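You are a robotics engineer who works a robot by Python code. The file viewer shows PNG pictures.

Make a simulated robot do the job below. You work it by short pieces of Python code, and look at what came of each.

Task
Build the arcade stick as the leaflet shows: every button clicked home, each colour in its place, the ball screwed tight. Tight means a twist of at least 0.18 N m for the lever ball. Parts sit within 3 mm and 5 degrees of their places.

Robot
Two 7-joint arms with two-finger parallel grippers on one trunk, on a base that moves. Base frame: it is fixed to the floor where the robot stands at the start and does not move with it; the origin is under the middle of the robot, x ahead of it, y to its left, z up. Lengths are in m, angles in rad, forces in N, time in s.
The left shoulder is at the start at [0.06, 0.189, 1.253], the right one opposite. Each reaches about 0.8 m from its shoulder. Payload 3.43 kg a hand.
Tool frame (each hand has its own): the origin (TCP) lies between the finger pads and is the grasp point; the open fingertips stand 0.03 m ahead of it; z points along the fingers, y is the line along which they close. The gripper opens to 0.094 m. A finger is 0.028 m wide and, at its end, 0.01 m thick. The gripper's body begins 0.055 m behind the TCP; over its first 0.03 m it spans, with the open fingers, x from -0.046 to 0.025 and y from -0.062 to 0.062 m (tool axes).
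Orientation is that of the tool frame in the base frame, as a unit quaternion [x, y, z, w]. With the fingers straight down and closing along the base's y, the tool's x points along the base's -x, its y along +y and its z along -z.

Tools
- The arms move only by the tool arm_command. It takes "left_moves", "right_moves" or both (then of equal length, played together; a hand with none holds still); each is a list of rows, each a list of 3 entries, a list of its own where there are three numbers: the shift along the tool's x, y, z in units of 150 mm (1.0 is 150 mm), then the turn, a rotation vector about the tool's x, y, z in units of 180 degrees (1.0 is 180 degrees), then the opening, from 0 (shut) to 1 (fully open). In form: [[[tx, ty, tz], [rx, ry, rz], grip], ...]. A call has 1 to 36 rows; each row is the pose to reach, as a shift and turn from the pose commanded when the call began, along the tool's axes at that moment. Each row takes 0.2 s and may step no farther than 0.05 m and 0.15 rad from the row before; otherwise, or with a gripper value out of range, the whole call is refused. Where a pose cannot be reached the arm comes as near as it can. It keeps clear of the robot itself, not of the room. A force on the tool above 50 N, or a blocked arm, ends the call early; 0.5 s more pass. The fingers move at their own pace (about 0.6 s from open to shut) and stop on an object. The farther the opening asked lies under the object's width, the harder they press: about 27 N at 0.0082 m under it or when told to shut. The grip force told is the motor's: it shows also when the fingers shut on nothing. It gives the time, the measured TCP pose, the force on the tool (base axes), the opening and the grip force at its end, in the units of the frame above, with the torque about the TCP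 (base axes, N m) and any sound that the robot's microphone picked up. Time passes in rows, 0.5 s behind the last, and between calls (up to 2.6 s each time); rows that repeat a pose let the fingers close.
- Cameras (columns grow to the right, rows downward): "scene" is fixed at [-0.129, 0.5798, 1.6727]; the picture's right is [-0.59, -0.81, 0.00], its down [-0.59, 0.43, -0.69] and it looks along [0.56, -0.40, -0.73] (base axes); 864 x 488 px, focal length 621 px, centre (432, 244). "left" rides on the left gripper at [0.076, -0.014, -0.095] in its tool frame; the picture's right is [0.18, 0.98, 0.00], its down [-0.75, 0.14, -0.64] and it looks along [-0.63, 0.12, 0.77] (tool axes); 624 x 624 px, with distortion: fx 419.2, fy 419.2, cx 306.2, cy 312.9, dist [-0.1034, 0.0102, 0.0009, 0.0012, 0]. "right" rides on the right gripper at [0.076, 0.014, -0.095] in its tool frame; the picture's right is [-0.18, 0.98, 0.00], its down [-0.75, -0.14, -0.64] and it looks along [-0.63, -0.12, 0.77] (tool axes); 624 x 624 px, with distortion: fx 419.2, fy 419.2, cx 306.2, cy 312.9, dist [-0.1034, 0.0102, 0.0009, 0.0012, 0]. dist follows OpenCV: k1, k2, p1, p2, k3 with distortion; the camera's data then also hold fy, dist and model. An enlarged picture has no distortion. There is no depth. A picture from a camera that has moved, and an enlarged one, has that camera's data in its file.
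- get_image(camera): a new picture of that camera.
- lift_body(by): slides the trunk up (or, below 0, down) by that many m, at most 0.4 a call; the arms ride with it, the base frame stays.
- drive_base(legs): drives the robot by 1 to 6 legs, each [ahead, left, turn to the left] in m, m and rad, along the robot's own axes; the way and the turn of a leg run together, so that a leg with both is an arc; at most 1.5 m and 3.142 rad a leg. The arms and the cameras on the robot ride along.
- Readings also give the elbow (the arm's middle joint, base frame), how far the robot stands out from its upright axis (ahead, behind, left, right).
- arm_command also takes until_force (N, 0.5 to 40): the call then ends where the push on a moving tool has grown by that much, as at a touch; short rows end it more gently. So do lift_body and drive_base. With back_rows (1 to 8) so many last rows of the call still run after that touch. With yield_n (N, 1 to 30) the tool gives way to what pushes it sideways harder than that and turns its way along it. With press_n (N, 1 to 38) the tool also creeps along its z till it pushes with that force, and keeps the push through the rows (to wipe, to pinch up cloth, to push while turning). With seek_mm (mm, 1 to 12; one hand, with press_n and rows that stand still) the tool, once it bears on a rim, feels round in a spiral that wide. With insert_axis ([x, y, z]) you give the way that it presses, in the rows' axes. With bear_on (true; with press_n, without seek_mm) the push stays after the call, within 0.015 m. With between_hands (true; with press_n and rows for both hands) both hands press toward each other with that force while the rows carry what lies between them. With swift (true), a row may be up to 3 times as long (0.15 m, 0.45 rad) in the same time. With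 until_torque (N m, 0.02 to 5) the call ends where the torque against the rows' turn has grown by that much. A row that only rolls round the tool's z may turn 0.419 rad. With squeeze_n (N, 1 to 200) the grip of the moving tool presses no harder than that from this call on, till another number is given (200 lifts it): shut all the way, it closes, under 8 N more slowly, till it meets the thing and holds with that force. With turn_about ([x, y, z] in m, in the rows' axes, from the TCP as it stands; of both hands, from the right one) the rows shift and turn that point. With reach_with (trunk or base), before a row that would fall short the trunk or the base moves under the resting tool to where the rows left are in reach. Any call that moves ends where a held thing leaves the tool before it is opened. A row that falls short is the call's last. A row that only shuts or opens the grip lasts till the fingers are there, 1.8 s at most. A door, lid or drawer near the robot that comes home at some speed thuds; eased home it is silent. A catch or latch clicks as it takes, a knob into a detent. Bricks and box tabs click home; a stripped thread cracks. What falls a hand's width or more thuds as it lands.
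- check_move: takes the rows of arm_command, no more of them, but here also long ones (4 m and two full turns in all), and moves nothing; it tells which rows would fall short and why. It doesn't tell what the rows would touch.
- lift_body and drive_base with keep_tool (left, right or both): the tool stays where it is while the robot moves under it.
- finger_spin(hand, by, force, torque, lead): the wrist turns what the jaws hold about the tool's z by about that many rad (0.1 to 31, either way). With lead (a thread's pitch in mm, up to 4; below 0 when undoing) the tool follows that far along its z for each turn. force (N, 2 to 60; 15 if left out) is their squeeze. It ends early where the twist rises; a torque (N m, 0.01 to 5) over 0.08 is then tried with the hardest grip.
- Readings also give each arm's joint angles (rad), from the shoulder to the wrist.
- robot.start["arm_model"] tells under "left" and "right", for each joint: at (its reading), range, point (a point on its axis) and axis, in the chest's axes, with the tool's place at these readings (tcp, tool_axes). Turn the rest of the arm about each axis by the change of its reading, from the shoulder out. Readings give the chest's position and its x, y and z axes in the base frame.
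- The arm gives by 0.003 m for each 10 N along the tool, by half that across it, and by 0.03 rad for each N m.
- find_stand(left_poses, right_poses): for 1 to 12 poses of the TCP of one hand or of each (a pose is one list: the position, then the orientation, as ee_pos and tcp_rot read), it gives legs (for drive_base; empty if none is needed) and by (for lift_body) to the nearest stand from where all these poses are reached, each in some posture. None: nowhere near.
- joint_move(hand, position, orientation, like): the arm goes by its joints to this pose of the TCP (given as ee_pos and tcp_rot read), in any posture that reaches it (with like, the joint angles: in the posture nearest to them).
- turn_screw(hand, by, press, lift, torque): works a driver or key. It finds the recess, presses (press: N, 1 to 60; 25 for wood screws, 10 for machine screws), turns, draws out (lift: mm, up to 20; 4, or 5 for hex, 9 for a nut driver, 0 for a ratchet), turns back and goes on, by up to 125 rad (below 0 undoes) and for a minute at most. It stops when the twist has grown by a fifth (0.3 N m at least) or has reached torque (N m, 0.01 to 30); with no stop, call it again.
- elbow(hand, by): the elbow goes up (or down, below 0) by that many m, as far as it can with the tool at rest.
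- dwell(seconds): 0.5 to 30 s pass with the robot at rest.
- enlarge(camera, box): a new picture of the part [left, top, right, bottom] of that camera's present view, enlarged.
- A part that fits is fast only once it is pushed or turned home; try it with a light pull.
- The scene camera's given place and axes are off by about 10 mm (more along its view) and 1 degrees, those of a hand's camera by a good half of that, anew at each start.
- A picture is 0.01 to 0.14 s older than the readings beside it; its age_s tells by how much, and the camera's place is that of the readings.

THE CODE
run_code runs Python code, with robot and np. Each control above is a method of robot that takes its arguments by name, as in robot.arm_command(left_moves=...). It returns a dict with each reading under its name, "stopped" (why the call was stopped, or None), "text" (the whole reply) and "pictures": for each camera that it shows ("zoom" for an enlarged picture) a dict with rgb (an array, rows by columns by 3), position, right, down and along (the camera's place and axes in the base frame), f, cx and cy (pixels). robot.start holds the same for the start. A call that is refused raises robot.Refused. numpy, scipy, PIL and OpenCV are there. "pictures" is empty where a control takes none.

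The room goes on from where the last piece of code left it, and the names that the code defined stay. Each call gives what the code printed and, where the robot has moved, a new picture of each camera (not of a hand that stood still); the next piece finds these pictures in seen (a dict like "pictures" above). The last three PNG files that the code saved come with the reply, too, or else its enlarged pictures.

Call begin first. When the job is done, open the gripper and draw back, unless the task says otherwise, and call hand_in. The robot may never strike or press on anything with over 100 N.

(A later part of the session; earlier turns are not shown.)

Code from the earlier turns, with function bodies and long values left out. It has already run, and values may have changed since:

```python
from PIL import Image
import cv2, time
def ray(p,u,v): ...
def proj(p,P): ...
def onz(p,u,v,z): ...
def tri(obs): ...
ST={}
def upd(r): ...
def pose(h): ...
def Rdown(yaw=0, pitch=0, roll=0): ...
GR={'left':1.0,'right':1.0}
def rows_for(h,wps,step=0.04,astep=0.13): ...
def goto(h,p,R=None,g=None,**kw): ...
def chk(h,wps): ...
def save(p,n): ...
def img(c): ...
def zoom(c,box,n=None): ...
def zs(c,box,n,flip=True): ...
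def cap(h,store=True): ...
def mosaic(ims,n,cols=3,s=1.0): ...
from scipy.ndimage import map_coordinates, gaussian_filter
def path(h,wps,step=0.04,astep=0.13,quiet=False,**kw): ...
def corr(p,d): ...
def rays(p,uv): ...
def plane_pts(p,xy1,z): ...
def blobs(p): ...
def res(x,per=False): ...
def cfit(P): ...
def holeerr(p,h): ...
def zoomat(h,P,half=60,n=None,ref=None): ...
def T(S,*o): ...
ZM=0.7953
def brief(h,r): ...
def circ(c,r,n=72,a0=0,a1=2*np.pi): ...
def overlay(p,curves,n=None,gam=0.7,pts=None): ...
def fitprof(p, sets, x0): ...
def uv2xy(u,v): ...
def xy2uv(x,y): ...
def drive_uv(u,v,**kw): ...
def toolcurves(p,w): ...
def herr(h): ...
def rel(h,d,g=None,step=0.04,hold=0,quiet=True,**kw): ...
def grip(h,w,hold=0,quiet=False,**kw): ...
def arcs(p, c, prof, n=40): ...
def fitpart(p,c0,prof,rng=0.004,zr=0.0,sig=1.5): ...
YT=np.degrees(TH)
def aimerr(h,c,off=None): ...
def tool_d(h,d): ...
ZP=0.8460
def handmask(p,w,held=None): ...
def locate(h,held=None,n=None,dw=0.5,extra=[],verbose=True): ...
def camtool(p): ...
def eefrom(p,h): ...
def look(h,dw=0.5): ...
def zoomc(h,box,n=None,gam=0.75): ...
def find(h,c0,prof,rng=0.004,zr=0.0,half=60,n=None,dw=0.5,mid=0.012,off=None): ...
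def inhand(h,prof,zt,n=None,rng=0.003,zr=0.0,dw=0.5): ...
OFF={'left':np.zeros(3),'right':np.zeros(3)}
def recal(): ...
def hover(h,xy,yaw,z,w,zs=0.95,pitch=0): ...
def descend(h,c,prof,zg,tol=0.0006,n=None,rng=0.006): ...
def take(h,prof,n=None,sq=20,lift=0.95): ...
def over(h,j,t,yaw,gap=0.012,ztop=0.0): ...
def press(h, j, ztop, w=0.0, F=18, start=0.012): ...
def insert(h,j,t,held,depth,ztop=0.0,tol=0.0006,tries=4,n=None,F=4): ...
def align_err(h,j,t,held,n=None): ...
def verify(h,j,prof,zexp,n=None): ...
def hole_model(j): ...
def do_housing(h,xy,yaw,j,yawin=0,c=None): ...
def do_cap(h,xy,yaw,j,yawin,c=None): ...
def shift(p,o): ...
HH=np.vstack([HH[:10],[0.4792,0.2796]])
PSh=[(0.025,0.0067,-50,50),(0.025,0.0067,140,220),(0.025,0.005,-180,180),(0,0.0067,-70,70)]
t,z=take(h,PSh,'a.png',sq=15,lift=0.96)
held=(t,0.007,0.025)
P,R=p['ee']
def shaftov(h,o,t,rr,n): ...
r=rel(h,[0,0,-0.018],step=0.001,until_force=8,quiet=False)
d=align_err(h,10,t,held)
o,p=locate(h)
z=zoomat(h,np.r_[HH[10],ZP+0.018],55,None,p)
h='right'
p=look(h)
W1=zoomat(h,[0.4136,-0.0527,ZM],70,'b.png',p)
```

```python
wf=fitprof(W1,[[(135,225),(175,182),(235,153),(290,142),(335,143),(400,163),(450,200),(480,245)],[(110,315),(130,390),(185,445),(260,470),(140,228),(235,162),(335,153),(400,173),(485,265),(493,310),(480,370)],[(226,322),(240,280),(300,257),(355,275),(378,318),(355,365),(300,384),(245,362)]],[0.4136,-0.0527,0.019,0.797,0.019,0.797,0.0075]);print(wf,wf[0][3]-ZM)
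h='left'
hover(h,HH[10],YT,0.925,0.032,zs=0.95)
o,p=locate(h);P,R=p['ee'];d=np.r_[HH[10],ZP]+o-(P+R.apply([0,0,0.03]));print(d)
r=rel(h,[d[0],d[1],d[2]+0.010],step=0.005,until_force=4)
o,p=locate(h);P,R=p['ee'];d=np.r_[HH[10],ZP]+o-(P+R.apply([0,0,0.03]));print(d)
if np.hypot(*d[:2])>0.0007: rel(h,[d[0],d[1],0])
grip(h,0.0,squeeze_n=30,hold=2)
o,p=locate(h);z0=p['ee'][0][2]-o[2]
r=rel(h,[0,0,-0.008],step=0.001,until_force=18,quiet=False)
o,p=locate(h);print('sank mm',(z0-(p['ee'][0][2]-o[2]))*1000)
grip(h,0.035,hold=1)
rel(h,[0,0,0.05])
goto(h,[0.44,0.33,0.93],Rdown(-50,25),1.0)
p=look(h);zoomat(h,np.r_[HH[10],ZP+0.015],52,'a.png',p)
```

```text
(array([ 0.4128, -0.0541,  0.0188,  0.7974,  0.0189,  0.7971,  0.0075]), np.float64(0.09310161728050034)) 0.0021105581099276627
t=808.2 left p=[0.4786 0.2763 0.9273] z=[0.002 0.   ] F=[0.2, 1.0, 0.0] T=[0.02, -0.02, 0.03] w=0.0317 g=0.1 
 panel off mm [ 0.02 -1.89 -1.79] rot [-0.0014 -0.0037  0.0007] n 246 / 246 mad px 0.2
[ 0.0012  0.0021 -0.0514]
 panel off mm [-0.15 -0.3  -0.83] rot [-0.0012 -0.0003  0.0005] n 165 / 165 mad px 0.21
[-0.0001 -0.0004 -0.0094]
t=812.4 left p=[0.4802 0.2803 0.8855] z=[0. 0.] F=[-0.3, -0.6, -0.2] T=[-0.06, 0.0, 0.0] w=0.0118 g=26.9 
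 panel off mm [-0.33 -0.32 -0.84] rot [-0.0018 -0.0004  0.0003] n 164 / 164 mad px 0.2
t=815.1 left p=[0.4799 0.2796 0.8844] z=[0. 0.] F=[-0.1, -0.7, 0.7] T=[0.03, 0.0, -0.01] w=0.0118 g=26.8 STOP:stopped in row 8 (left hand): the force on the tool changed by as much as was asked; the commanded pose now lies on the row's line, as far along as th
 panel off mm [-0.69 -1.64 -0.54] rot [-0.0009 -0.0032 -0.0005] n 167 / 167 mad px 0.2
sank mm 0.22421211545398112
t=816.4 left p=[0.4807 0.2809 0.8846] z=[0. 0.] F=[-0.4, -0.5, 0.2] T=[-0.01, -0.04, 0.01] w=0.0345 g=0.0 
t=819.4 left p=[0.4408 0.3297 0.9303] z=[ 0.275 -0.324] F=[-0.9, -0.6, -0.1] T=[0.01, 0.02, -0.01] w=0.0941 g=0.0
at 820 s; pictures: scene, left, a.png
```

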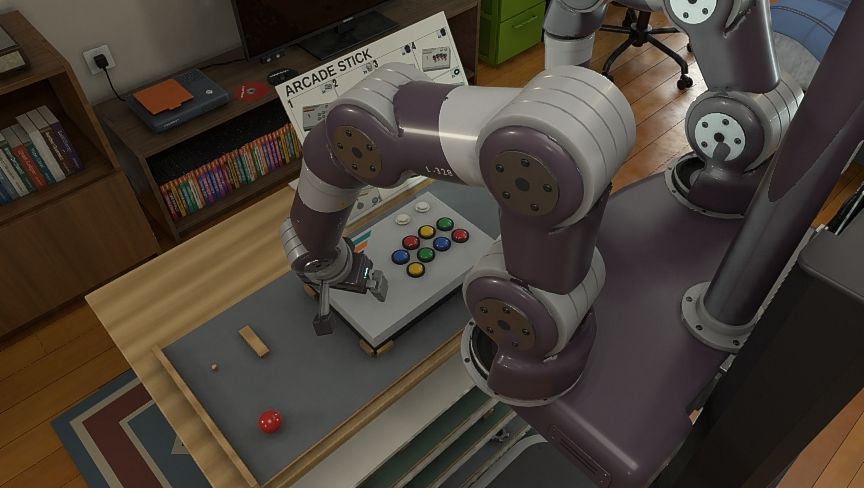

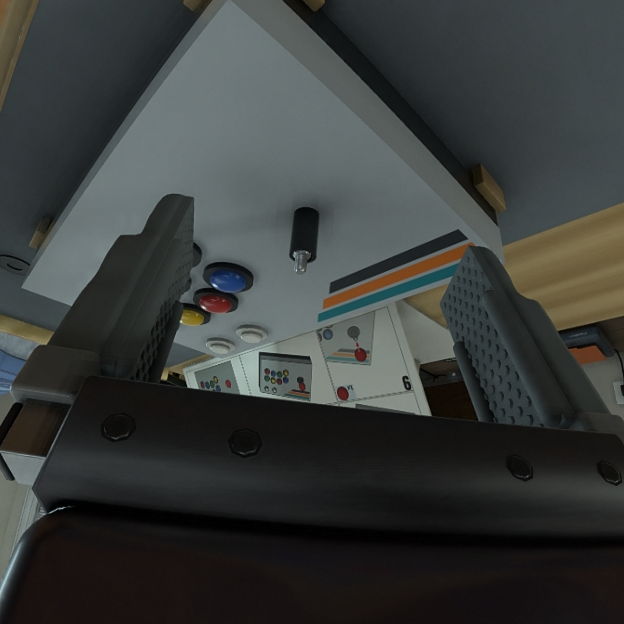

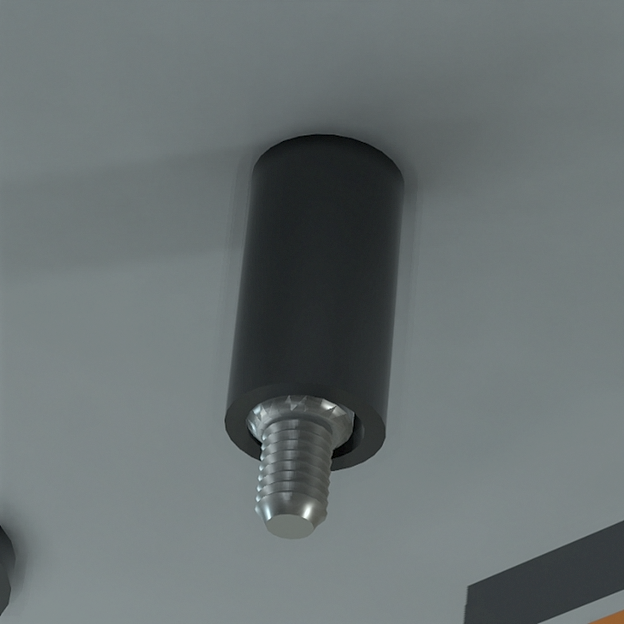

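```python
path('left',[([0.43,0.37,0.98],Rdown(-20,0)),([0.40,0.52,0.98],Rdown(YT),0.6)])
h='right'
PWa=[(0.002,0.0189,-180,180),(0.002,0.0075,-180,180),(0,0.0189,-60,60)]
goto(h,[0.4128,-0.0541,0.855],Rdown(YT),0.048/0.094)
c,z=find(h,[0.4128,-0.0541,ZM],PWa,0.004,half=75,mid=0.001);ims=[z['ov']]
rel(h,z['d']+[0,0,0.831-pose(h)[0][2]])
for k in range(3):
    c,z=find(h,c,PWa,0.003,half=75,mid=0.001)
    if np.linalg.norm(z['d'])<0.0007: break
    rel(h,z['d']*0.8)
r=rel(h,[0,0,-0.011],step=0.001,until_force=3,quiet=False)
c,z=find(h,c,PWa,0.003,half=75,mid=0.001);ims.append(z['ov']);mosaic(ims,'a.png',cols=2)
```

```text
t=822.4 left p=[0.3992 0.5222 0.9794] z=[-0.006 -0.006] F=[0.8, 0.0, 0.3] T=[0.02, 0.05, 0.01] w=0.0556 g=0.1 
t=823.1 right p=[ 0.4124 -0.0542  0.8539] z=[-0.004 -0.002] F=[0.8, 0.1, -0.4] T=[-0.01, 0.01, 0.02] w=0.0477 g=0.1 
 found [ 0.4134 -0.0525  0.7953] score 0.81 0.25 tool err mm [-0.16  2.02] z cam/read 0.8534 0.8538
 found [ 0.4113 -0.0534  0.7953] score 0.69 0.25 tool err mm [-0.11 -0.58] z cam/read 0.83 0.8315
t=827.0 right p=[ 0.4109 -0.0546  0.8254] z=[ 0.    -0.002] F=[0.9, 0.1, -0.1] T=[0.05, -0.03, 0.03] w=0.0477 g=0.0 STOP:stopped in row 10 (right hand): the force on the tool changed by as much as was asked; the commanded pose now lies on the row's line, as far along as 
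 found [ 0.4126 -0.0543  0.7953] score 0.8 0.29 tool err mm [-0.18  0.2 ] z cam/read 0.8255 0.8254
at 828 s; pictures: scene, right, left, a.png
```

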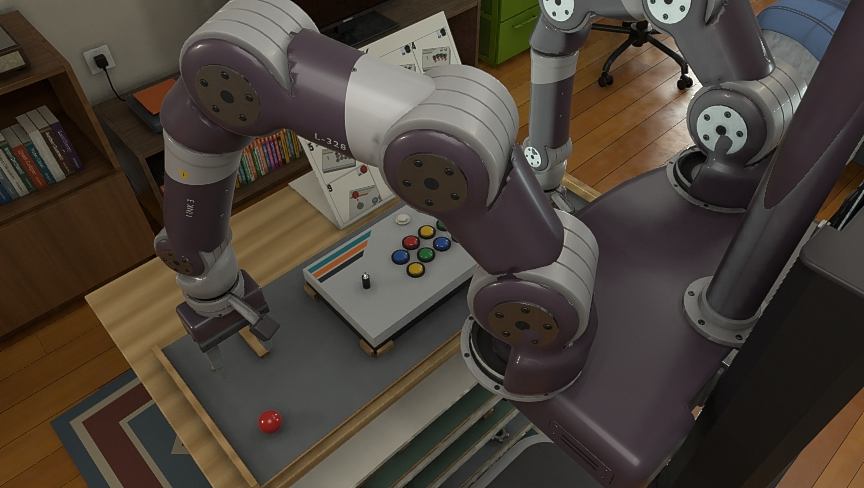

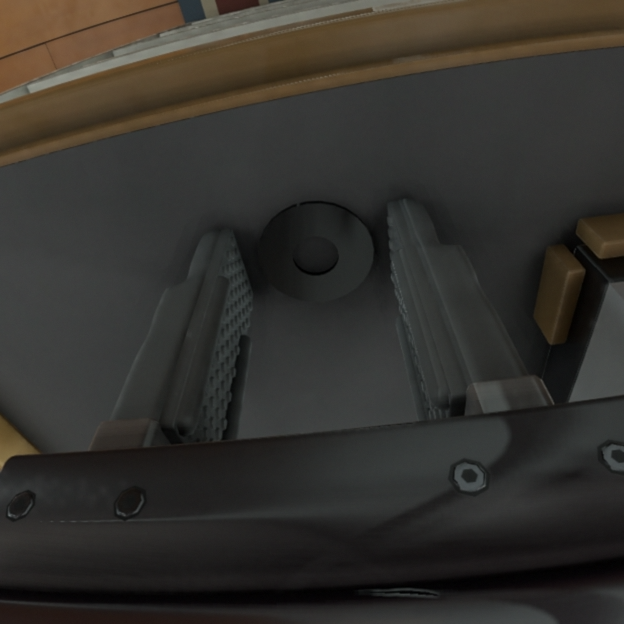

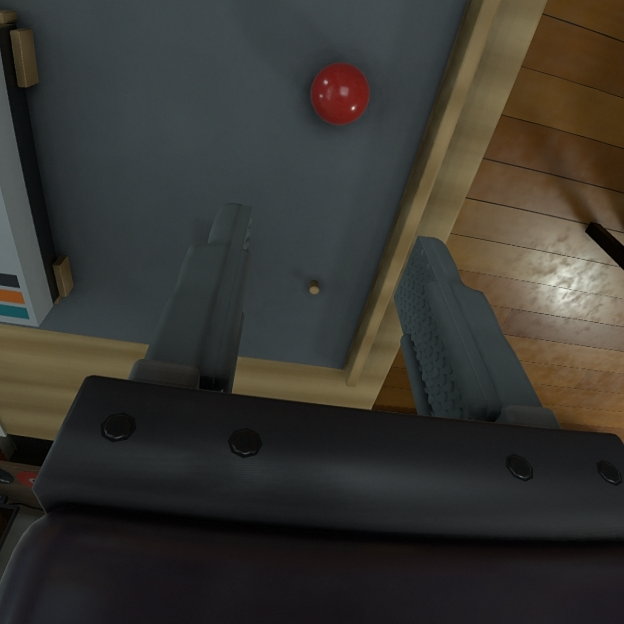

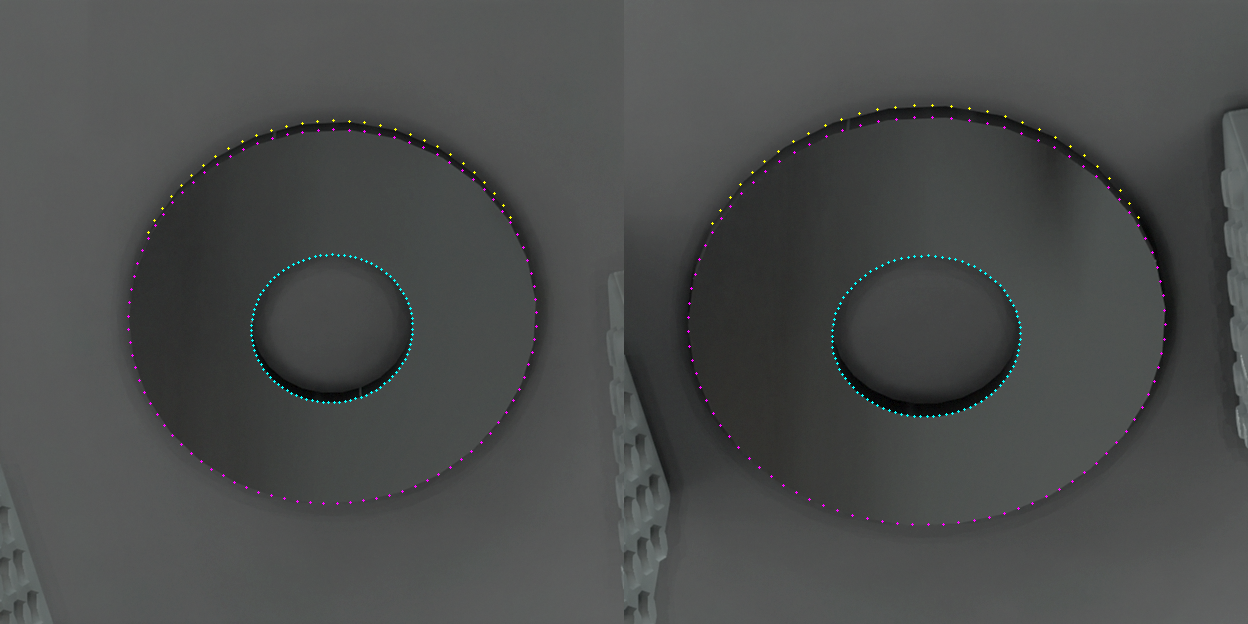

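```python
g0=GR[h]
rows=[[[0,0,0],[0,0,0],g0]]*3+[[[0,0,0],[0,0,0],0.0]]*8
r=upd(robot.arm_command(right_moves=rows,press_n=2,squeeze_n=12));GR[h]=0.0;brief(h,r)
rel(h,[0,0,0.006],step=0.002,quiet=False)
PWh2=[(0.002,0.0189,-55,55),(0.002,0.0189,125,235),(0.002,0.0075,-180,180),(0,0.0189,-50,50)]
def inhand(h,prof,zt,n=None,rng=0.003,zr=0.0,dw=0.5,half=60,mid=0.012):
    p=look(h,dw); P,R=p['ee']; c0=P+R.apply([OFF[h][0],OFF[h][1],zt])
    z=zoomat(h,c0+[0,0,mid],half,None,p); P,R=z['ee']
    c,s,m=fitpart(z,c0,prof,rng,zr); z['ov']=overlay(z,arcs(z,c,prof),n)
    t=R.inv().apply(c-P); print(' in hand mm',(t*1000).round(2),'score',s,m)
    return t,z
t,z=inhand(h,PWh2,0.030,'a.png',half=75,mid=0.001)
```

```text
t=831.3 right p=[ 0.4125 -0.0528  0.8255] z=[-0.     0.002] F=[0.4, -1.3, 3.4] T=[-0.09, -0.03, 0.03] w=0.0358 g=10.8 
t=832.2 right p=[ 0.4127 -0.0537  0.8296] z=[-0.     0.002] F=[0.5, -0.6, -0.3] T=[-0.01, 0.01, 0.0] w=0.0359 g=10.6 
 in hand mm [ 0.08  0.16 30.  ] score 0.76 0.29
at 833 s; pictures: scene, right, a.png
```

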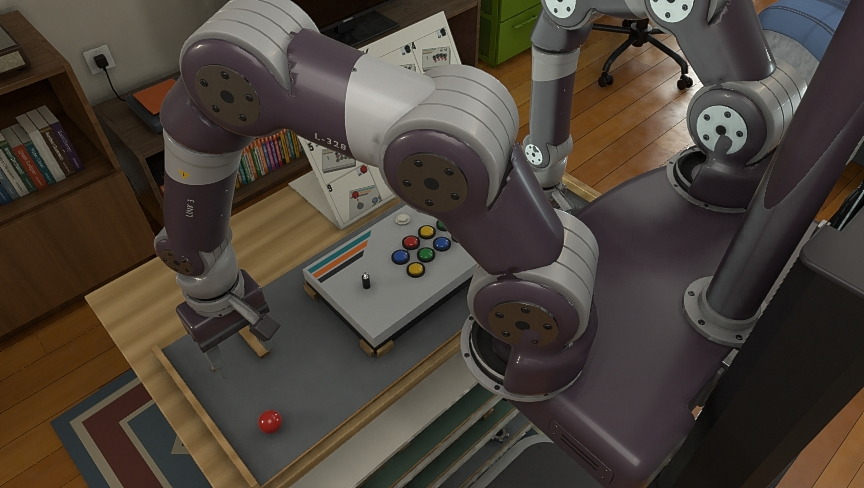

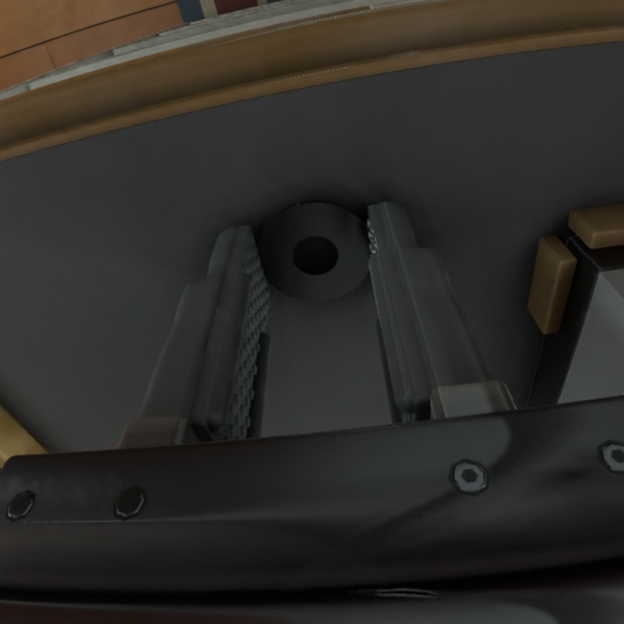

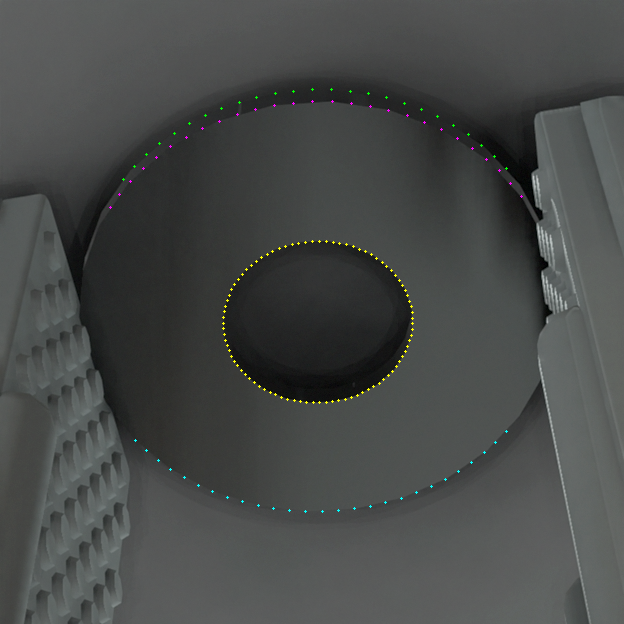

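```python
held=(t,0.019,0.002)
wps=[([0.4127,-0.0537,0.935],None),([0.4792,0.2796,0.935],Rdown(YT+15))]
chk(h,wps+[([0.4792,0.2796,0.876],None)])
path(h,wps,step=0.018)
t,z=inhand(h,PWh2,0.030,'a.png',half=75,mid=0.001);held=(t,0.019,0.002)
d=align_err(h,10,t,held)
rel(h,[d[0],d[1],d[2]+0.041],step=0.005)
o,p=locate(h,held,'b.png');P,R=p['ee']; d=np.r_[HH[10],ZP]+o-(P+R.apply(t));print(d*1000)
z=shaftov(h,o,t,0.0075,'c.png')
```

```text
every row is in reach
t=838.3 right p=[0.4782 0.2812 0.9355] z=[0.002 0.   ] F=[-1.0, -0.3, -0.2] T=[0.02, -0.02, 0.01] w=0.0358 g=10.0 
 in hand mm [ 0.09  0.19 30.  ] score 0.88 0.27
 hole - part mm [  1.3   -1.6  -59.98] off [-0.5 -2.4 -0.9]
 panel off mm [ 0.32 -1.75 -1.72] rot [-0.0011 -0.0016  0.0005] n 191 / 191 mad px 0.3
[ -1.0086  -0.236  -40.6284]
at 841 s; pictures: scene, right, a.png, b.png, c.png
```

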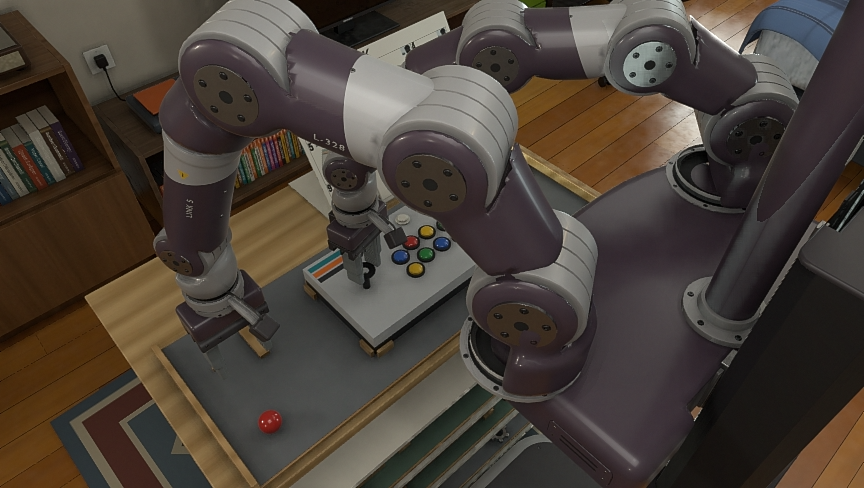

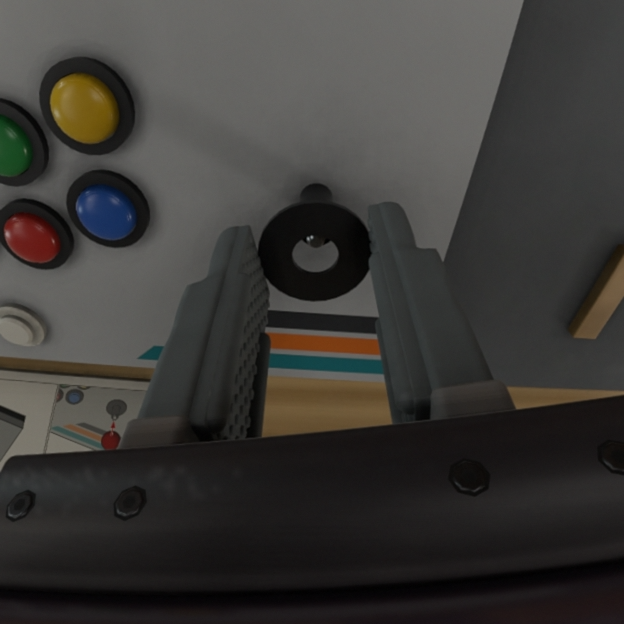

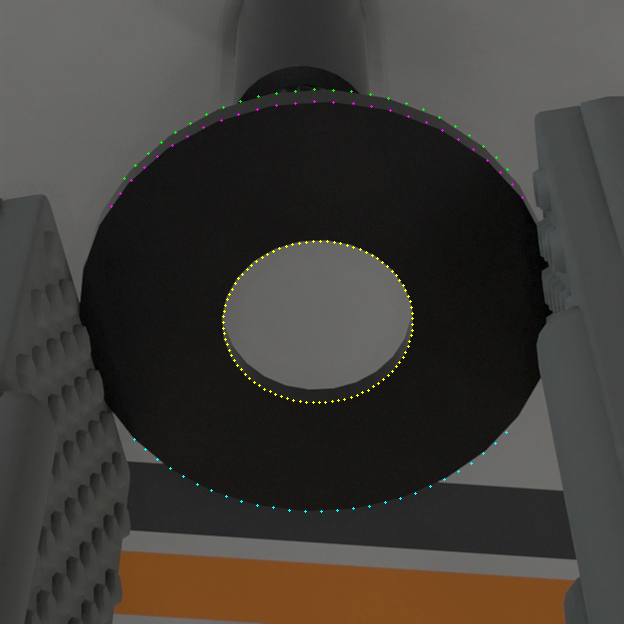

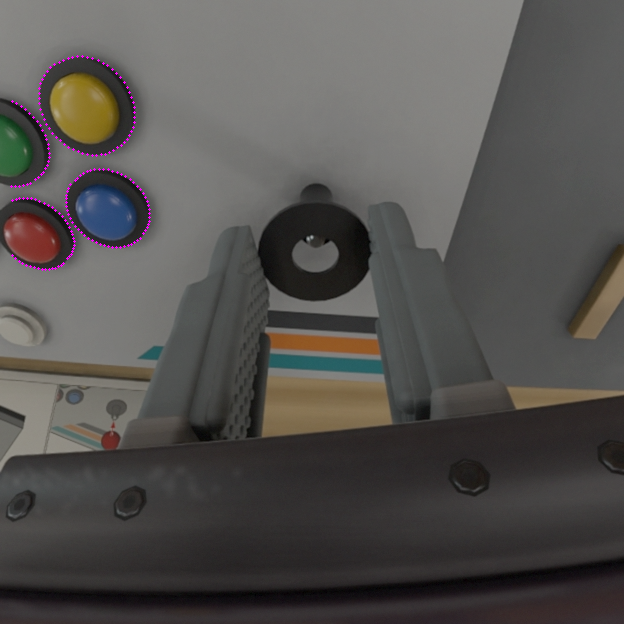

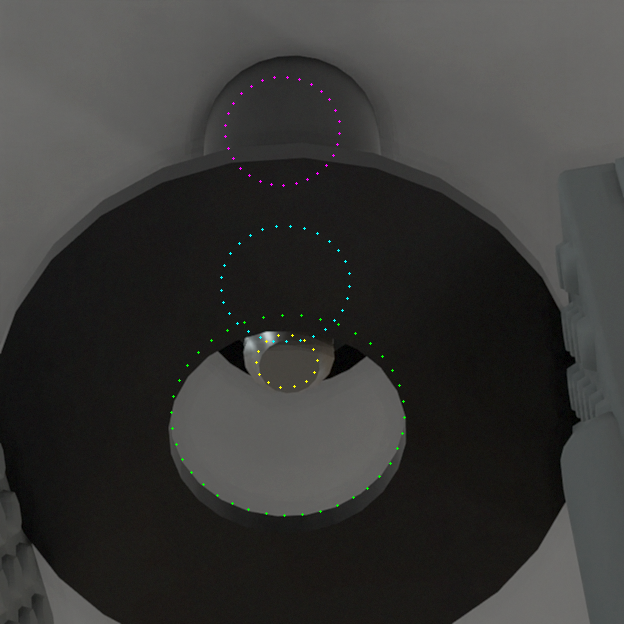

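```python
cs,s_,m_=fitpart(z,np.r_[HH[10],ZP]+o,[(0,0.0067,-80,80)],0.002);so=(cs-o)[:2]-HH[10];print(so*1000,s_)
HH=np.vstack([HH[:11],HH[10]+so*0.8])
d=align_err(h,11,t,held)
r=rel(h,[d[0],d[1],d[2]+0.029],step=0.002,until_force=2,quiet=False)
assert not r['stopped']
for k in range(4):
    d=align_err(h,11,t,held)
    if np.hypot(*d[:2])<0.0004 or k==3: break
    rel(h,[d[0]*0.7,d[1]*0.7,0])
o,p=locate(h,held);z=shaftov(h,o,t,0.0075,'a.png')
```

```text
[0.2  0.85] 0.8
 hole - part mm [ -0.8    0.44 -40.63] off [ 0.4 -1.8 -1.7]
t=842.9 right p=[0.4794 0.2799 0.9035] z=[ 0.    -0.002] F=[0.2, -0.9, -0.7] T=[-0.05, 0.0, -0.04] w=0.0358 g=10.5 
 hole - part mm [ -0.01  -0.17 -29.59] off [ 0.4 -1.7 -1.6]
 panel off mm [ 0.32 -1.78 -1.03] rot [-0.0005 -0.0029 -0.0009] n 175 / 175 mad px 0.3
at 844 s; pictures: scene, right, a.png
```

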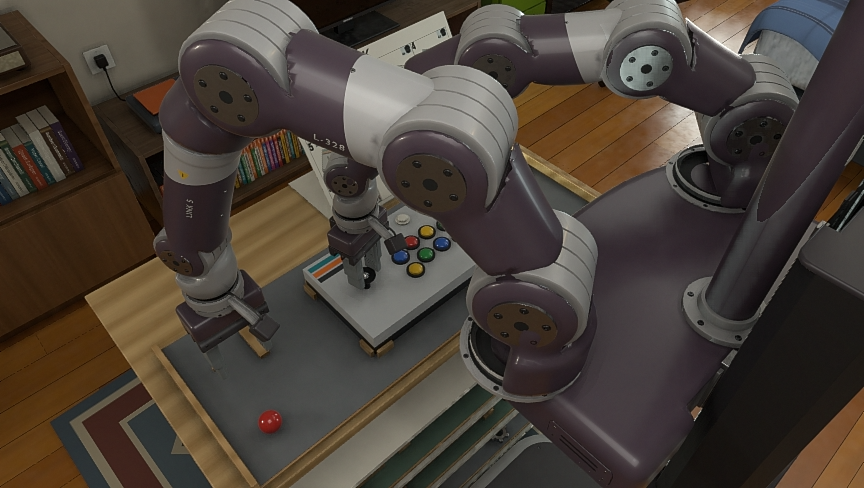

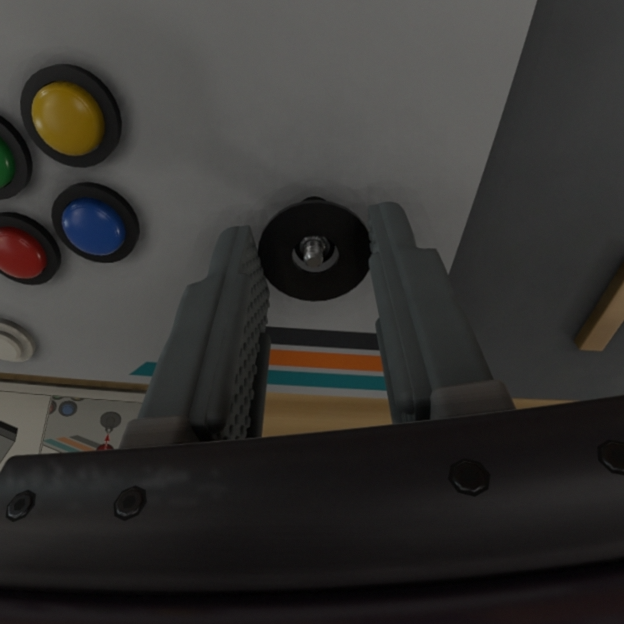

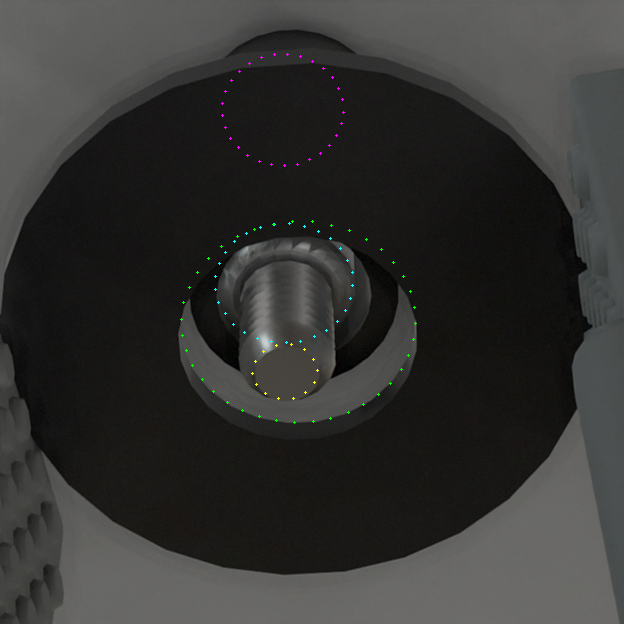

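```python
r=rel(h,[0,0,-0.012],step=0.0007,until_force=2,quiet=False)
d=align_err(h,11,t,held)
t2,z=inhand(h,PWh2,0.030,'a.png',half=75,mid=0.001,dw=0)
```

```text
t=847.9 right p=[0.4794 0.2789 0.8928] z=[ 0.    -0.002] F=[-0.3, 0.1, 0.4] T=[0.02, 0.01, 0.0] w=0.0358 g=10.3 
 hole - part mm [ -0.04   0.07 -17.06] off [ 0.6 -1.4 -1.3]
 in hand mm [ 0.06  0.13 30.  ] score 0.71 0.33
at 848 s; pictures: scene, right, a.png
```

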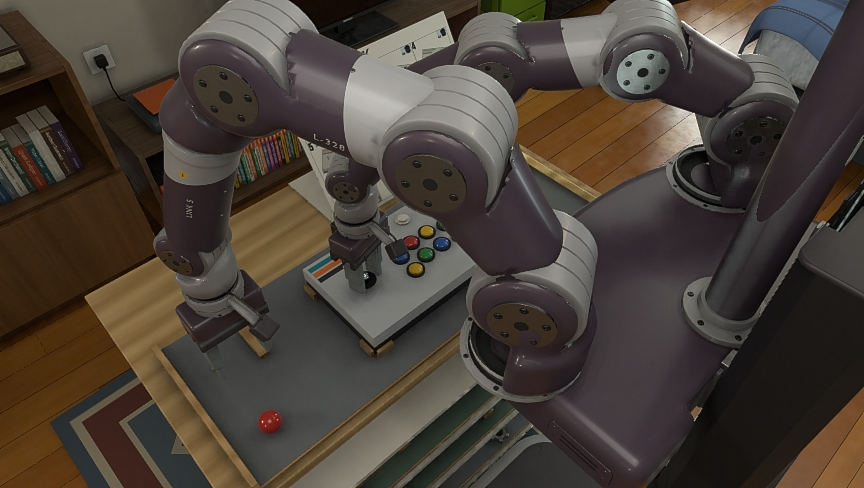

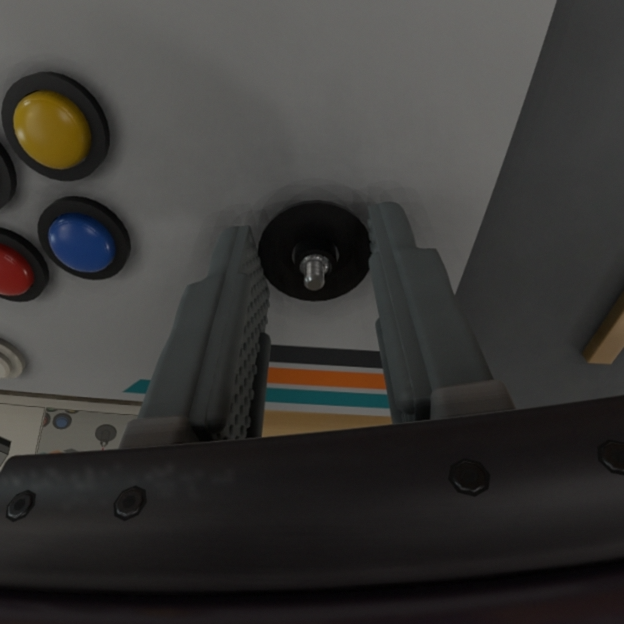

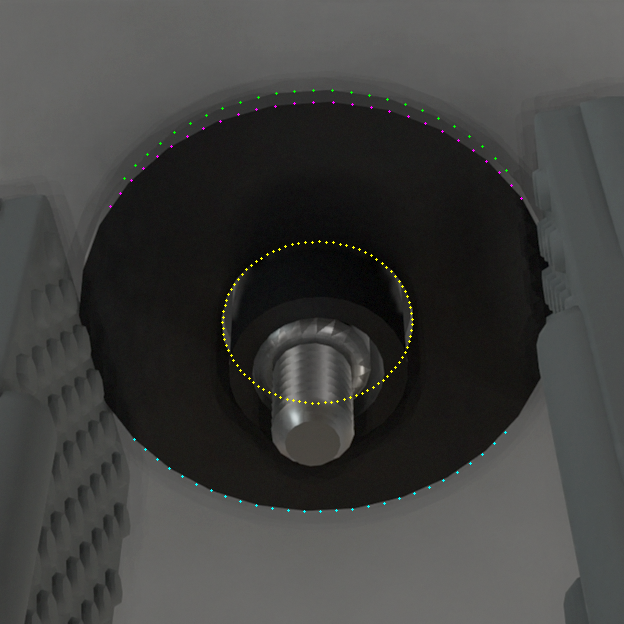

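```python
r=rel(h,[0,0,-0.022],step=0.001,until_force=3,quiet=False)
d=align_err(h,11,t,held)
grip(h,0.05,hold=1)
rel(h,[0,0,0.055],step=0.02)
o,p=locate(h);z=zoomat(h,np.r_[HH[10],ZP+0.012],65,None,p)
cw,s_,m_=fitpart(z,np.r_[HH[10],ZP]+o,[(0.002,0.0189,90,270),(0,0.0189,-90,90)],0.002);print('washer off mm',((cw-o)[:2]-HH[10])*1000,s_)
overlay(z,arcs(z,cw,[(0.002,0.0189,90,270),(0,0.0189,-90,90)]),'a.png')
hover('right',[0.45,-0.15],YT,0.98,0.06,zs=0.97)
h='left'
BALL=np.array([0.3724,0.526,0.8115])
goto(h,[0.372,0.45,0.90],Rdown(90,20),1.0);p=look(h);B1=zoomat(h,BALL,60,'b.png',p)
goto(h,[0.372,0.526,0.89],Rdown(YT,0),1.0);p=look(h);B2=zoomat(h,BALL,60,'c.png',p)
```

```text
t=852.5 right p=[0.4793 0.2803 0.8776] z=[ 0.    -0.002] F=[0.5, 0.6, 0.1] T=[0.03, 0.01, 0.02] w=0.0358 g=10.4 STOP:stopped in row 18 (right hand): the force on the tool changed by as much as was asked; the commanded pose now lies on the row's line, as far along as 
 hole - part mm [ 0.28 -0.6  -1.39] off [-0.  -1.7 -1.4]
t=853.8 right p=[0.4785 0.2805 0.8772] z=[ 0.002 -0.002] F=[0.9, 0.5, 1.5] T=[0.06, -0.05, -0.02] w=0.0494 g=0.1 
 panel off mm [ 0.87 -0.75 -0.81] rot [-0.0001 -0.0041  0.0003] n 224 / 225 mad px 0.29
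washer off mm [0.95 1.75] 0.82
t=858.5 right p=[ 0.4489 -0.1516  0.9776] z=[0.004 0.004] F=[1.0, 0.7, 1.2] T=[-0.02, -0.03, 0.0] w=0.0599 g=0.0 
t=861.3 left p=[0.3726 0.4493 0.8996] z=[-0.     0.348] F=[-0.1, -0.3, 0.2] T=[-0.02, 0.0, -0.04] w=0.0939 g=0.0 
t=865.9 left p=[0.3702 0.5253 0.8897] z=[0.02  0.009] F=[-0.1, -0.2, 0.2] T=[-0.01, 0.0, 0.02] w=0.0939 g=0.1
at 866 s; pictures: scene, right, left, a.png, b.png, c.png
```

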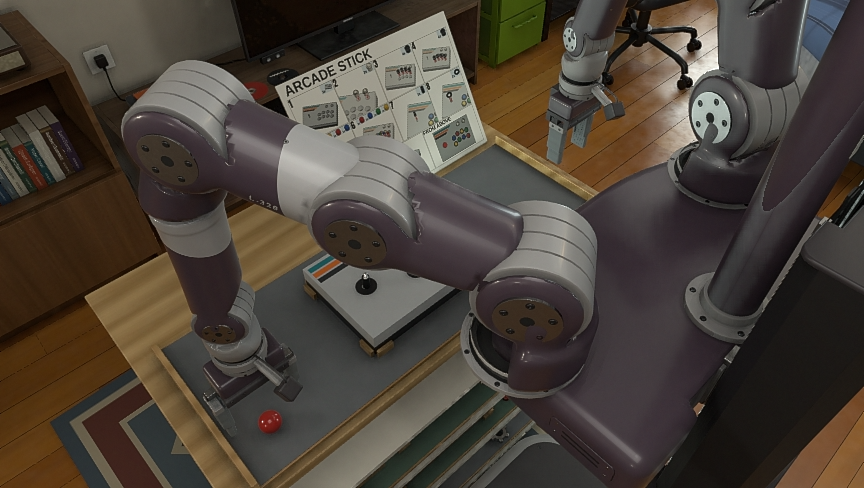

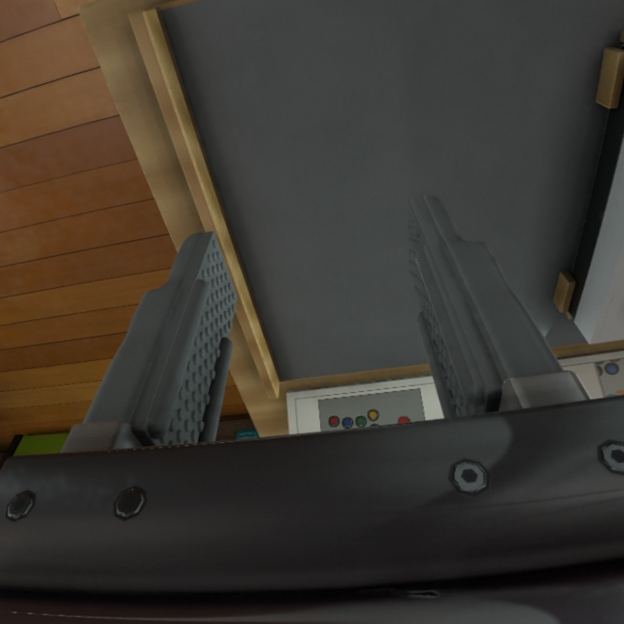

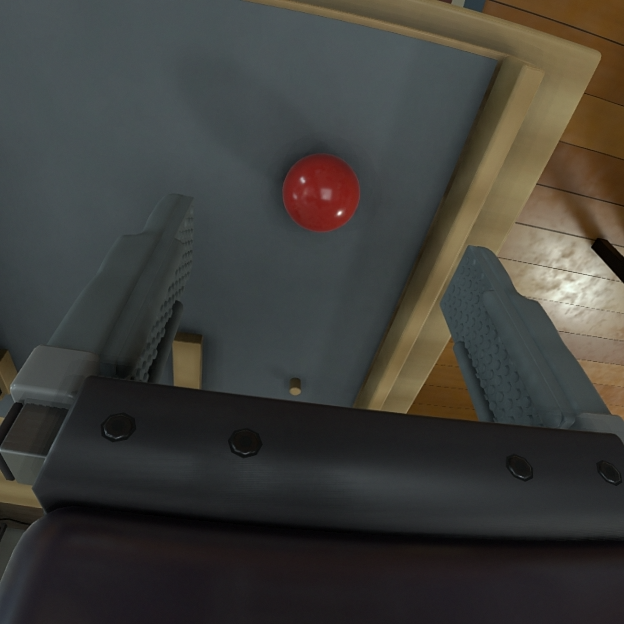

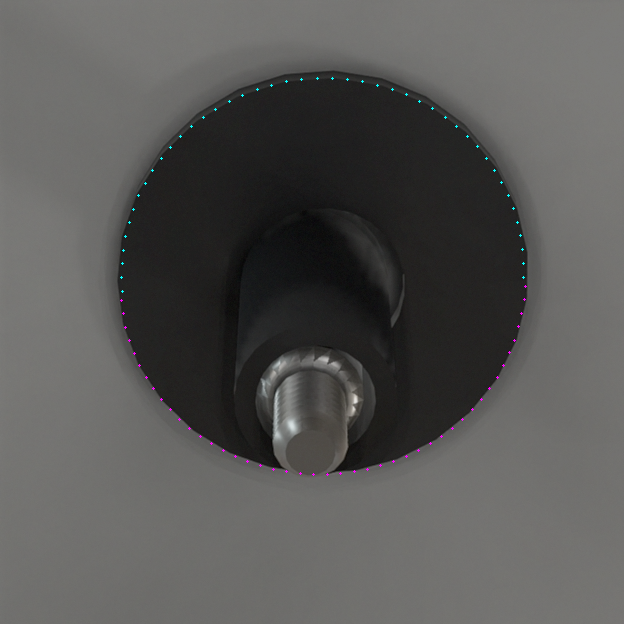

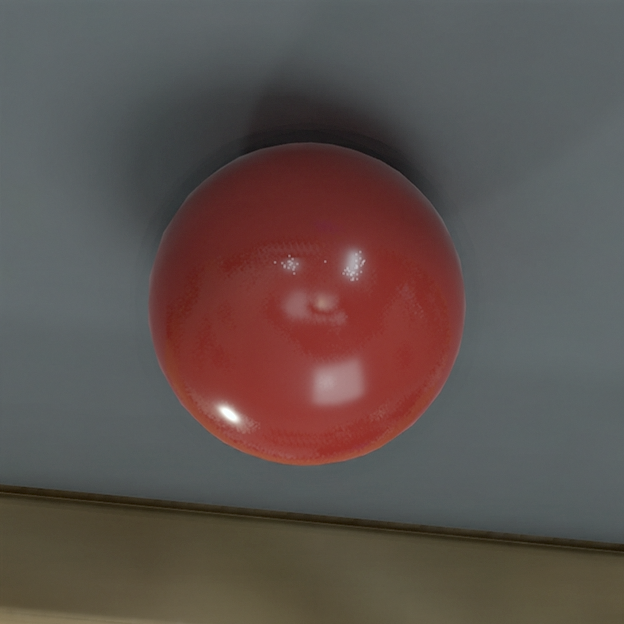

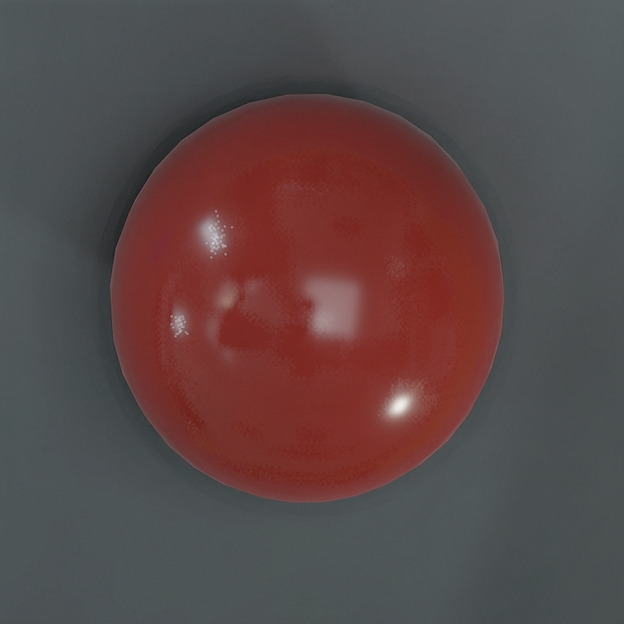

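```python
def balledge(p,mask_hand=False):
    a=p['rgb'].astype(np.float32); s=gaussian_filter((a[...,0]-a[...,1])/(a.sum(2)+30),1.0)
    m=(s>0.09).astype(np.uint8); m=cv2.morphologyEx(m,cv2.MORPH_CLOSE,np.ones((3,3),np.uint8))
    cs,_=cv2.findContours(m,cv2.RETR_EXTERNAL,cv2.CHAIN_APPROX_NONE); c=max(cs,key=cv2.contourArea)[:,0].astype(float)
    return c[::3]
def cone(p,pts):
    xy=rays(p,pts); d=xy@np.stack([p['right'],p['down'],p['along']]); d/=np.linalg.norm(d,axis=1)[:,None]
    best=None; rs=np.random.RandomState(0)
    for k in range(400):
        i=rs.choice(len(d),3,replace=False)
        try: n=np.linalg.solve(d[i],np.ones(3))
        except: continue
        nn=np.linalg.norm(n)
        if nn<=1: continue
        al=np.arccos(1/nn); e=(np.arccos(np.clip(d@n/nn,-1,1))-al)*p['f']; ok=np.abs(e)<1.5
        if al>0.05 and (best is None or ok.sum()>best.sum()): best=ok
    n=np.linalg.lstsq(d[best],np.ones(best.sum()),rcond=None)[0]; nn=np.linalg.norm(n)
    return n/nn,np.arccos(1/nn),best
cn=[cone(B,balledge(B)) for B in (B1,B2)]
A=np.zeros((3,3));b=np.zeros(3)
for B,(ax,al,ok) in zip((B1,B2),cn):
    M=np.eye(3)-np.outer(ax,ax);A+=M;b+=M@B['position']
C=np.linalg.solve(A,b);print(C,C[2]-ZM,[(np.linalg.norm(C-B['position'])*np.sin(al),ok.mean()) for B,(ax,al,ok) in zip((B1,B2),cn)])
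for B,(ax,al,ok) in zip((B1,B2),cn): print(B['position']+ax*0.0175/np.sin(al))
```

```text
[0.3727 0.5257 0.8097] 0.01438223812647954 [(np.float64(0.017302196656568077), np.float64(0.98)), (np.float64(0.017327473493976564), np.float64(1.0))]
[0.3732 0.5282 0.8083]
[0.3727 0.5255 0.8075]
at 866 s; pictures: none, as the robot has not moved
```

```python
RB=0.01735
def ballfind(h,C0,zc=None,n=None):
    p=look(h); z=zoomat(h,C0,70,None,p); pts=balledge(z); ax,al,ok=cone(z,pts)
    C=z['position']+ax*RB/np.sin(al); Cs=C.copy()
    if zc is not None: C=z['position']+ax*(zc-z['position'][2])/ax[2]
    P,R=z['ee']; t=R.inv().apply(C-P); ts=R.inv().apply(Cs-P)
    print(' ball',C,'tool mm',(t*1000).round(2),'by size',(ts*1000).round(2),'inl',ok.mean().round(2),'z cam/read',P[2].round(4),pose(h)[0][2])
    a=np.ascontiguousarray(z['rgb']).copy()
    for u,v in pts[ok]: cv2.circle(a,(int(u),int(v)),1,(0,255,255),-1)
    if n: Image.fromarray(a).save(n)
    return C,t,ts,z
goto(h,[0.3727,0.5257,0.87],Rdown(YT),0.05/0.094)
C,t,ts,z=ballfind(h,C,0.8097)
d=z['ee'][1].apply([t[0],t[1],0]); rel(h,[d[0],d[1],0.845-pose(h)[0][2]],quiet=False)
C,t,ts,z=ballfind(h,C,0.8097)
d=z['ee'][1].apply([t[0],t[1],0]); rel(h,[d[0],d[1],0.830-(pose(h)[0][2]+z['ee'][0][2])/2],step=0.004,until_force=4,quiet=False)
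for k in range(5):
    C,t,ts,z=ballfind(h,C,0.8097,'a.png')
    tm=(t+ts)/2
    if np.hypot(tm[0],tm[1])<0.0004 or k==4: break
    d=z['ee'][1].apply([tm[0],tm[1],0]); rel(h,[d[0]*0.8,d[1]*0.8,0])
print(pose(h)[1].apply([0,0,1]),z['ee'][1].apply([0,0,1]))
```

```text
t=867.8 left p=[0.3707 0.525  0.8876] z=[0.016 0.007] F=[0.2, -0.8, -0.3] T=[-0.01, -0.03, 0.0] w=0.0497 g=0.0 
   >> left hand out of reach, approached as far as the arm can: row 1 (row 1: joint 5 at its end (1 is at the shoulder); short by 0.021 m and 0.052 rad)
 ball [0.3727 0.5254 0.8097] tool mm [-0.94  0.   79.74] by size [-0.91 -0.   79.67] inl 1.0 z cam/read 0.8894 0.8876
t=869.2 left p=[0.3702 0.5259 0.8479] z=[0.012 0.007] F=[0.3, -0.7, 0.2] T=[0.02, -0.04, 0.01] w=0.0497 g=0.0 
 ball [0.3718 0.5253 0.8097] tool mm [ 0.16 -0.48 37.77] by size [-0.14 -0.39 38.29] inl 0.92 z cam/read 0.8475 0.8476
t=871.2 left p=[0.372  0.5247 0.8304] z=[0.008 0.008] F=[0.0, -0.4, -1.0] T=[-0.02, 0.01, -0.01] w=0.0497 g=0.1 
 ball [0.3721 0.5266 0.8097] tool mm [-0.04  0.36 19.68] by size [-0.67  0.55 20.64] inl 0.65 z cam/read 0.8294 0.8301
 ball [0.3721 0.5266 0.8097] tool mm [-0.04  0.33 19.68] by size [-0.68  0.53 20.66] inl 0.65 z cam/read 0.8294 0.8301
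 ball [0.3721 0.5264 0.8097] tool mm [ 0.37  0.05 19.85] by size [ 0.12  0.12 20.24] inl 0.67 z cam/read 0.8296 0.8306
[ 0.0096  0.0085 -0.9999] [ 0.0071  0.0099 -0.9999]
at 874 s; pictures: scene, left, a.png
```

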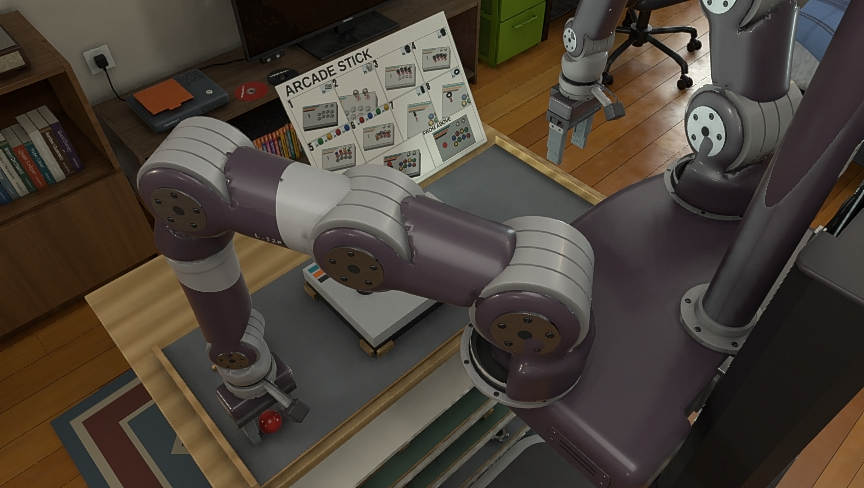

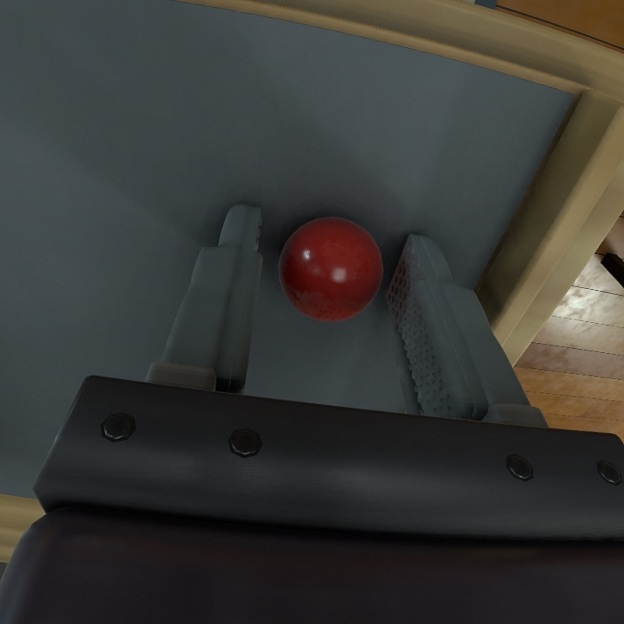

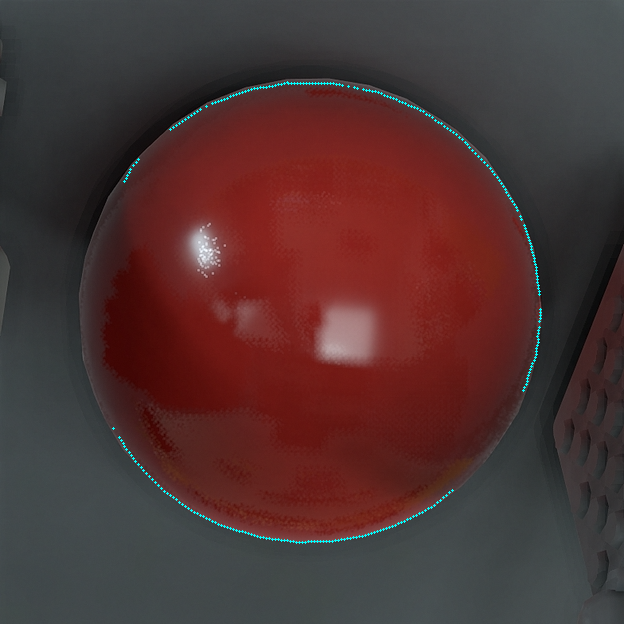

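```python
print(ST['left_joint angles'])
rel(h,[0,0,0.03],step=0.01,quiet=False);rel(h,[0,0,0.12],step=0.02,quiet=False)
print(ST['left_joint angles'],ST['left_elbow'])
```

```text
[0.597, 1.304, -0.143, 1.969, -2.822, 0.002, 2.229]
t=876.1 left p=[0.3719 0.5256 0.8601] z=[0.014 0.005] F=[0.3, 0.7, 0.2] T=[0.0, -0.01, -0.01] w=0.0497 g=0.0 
t=877.9 left p=[0.3702 0.5247 0.9783] z=[ 0.052 -0.005] F=[0.3, -0.9, 1.1] T=[-0.01, -0.01, -0.01] w=0.0497 g=0.2 
[0.621, 0.956, -0.223, 2.231, -2.869, -0.147, 2.255] [0.2968, 0.4703, 1.4391]
at 878 s; pictures: scene, left
```

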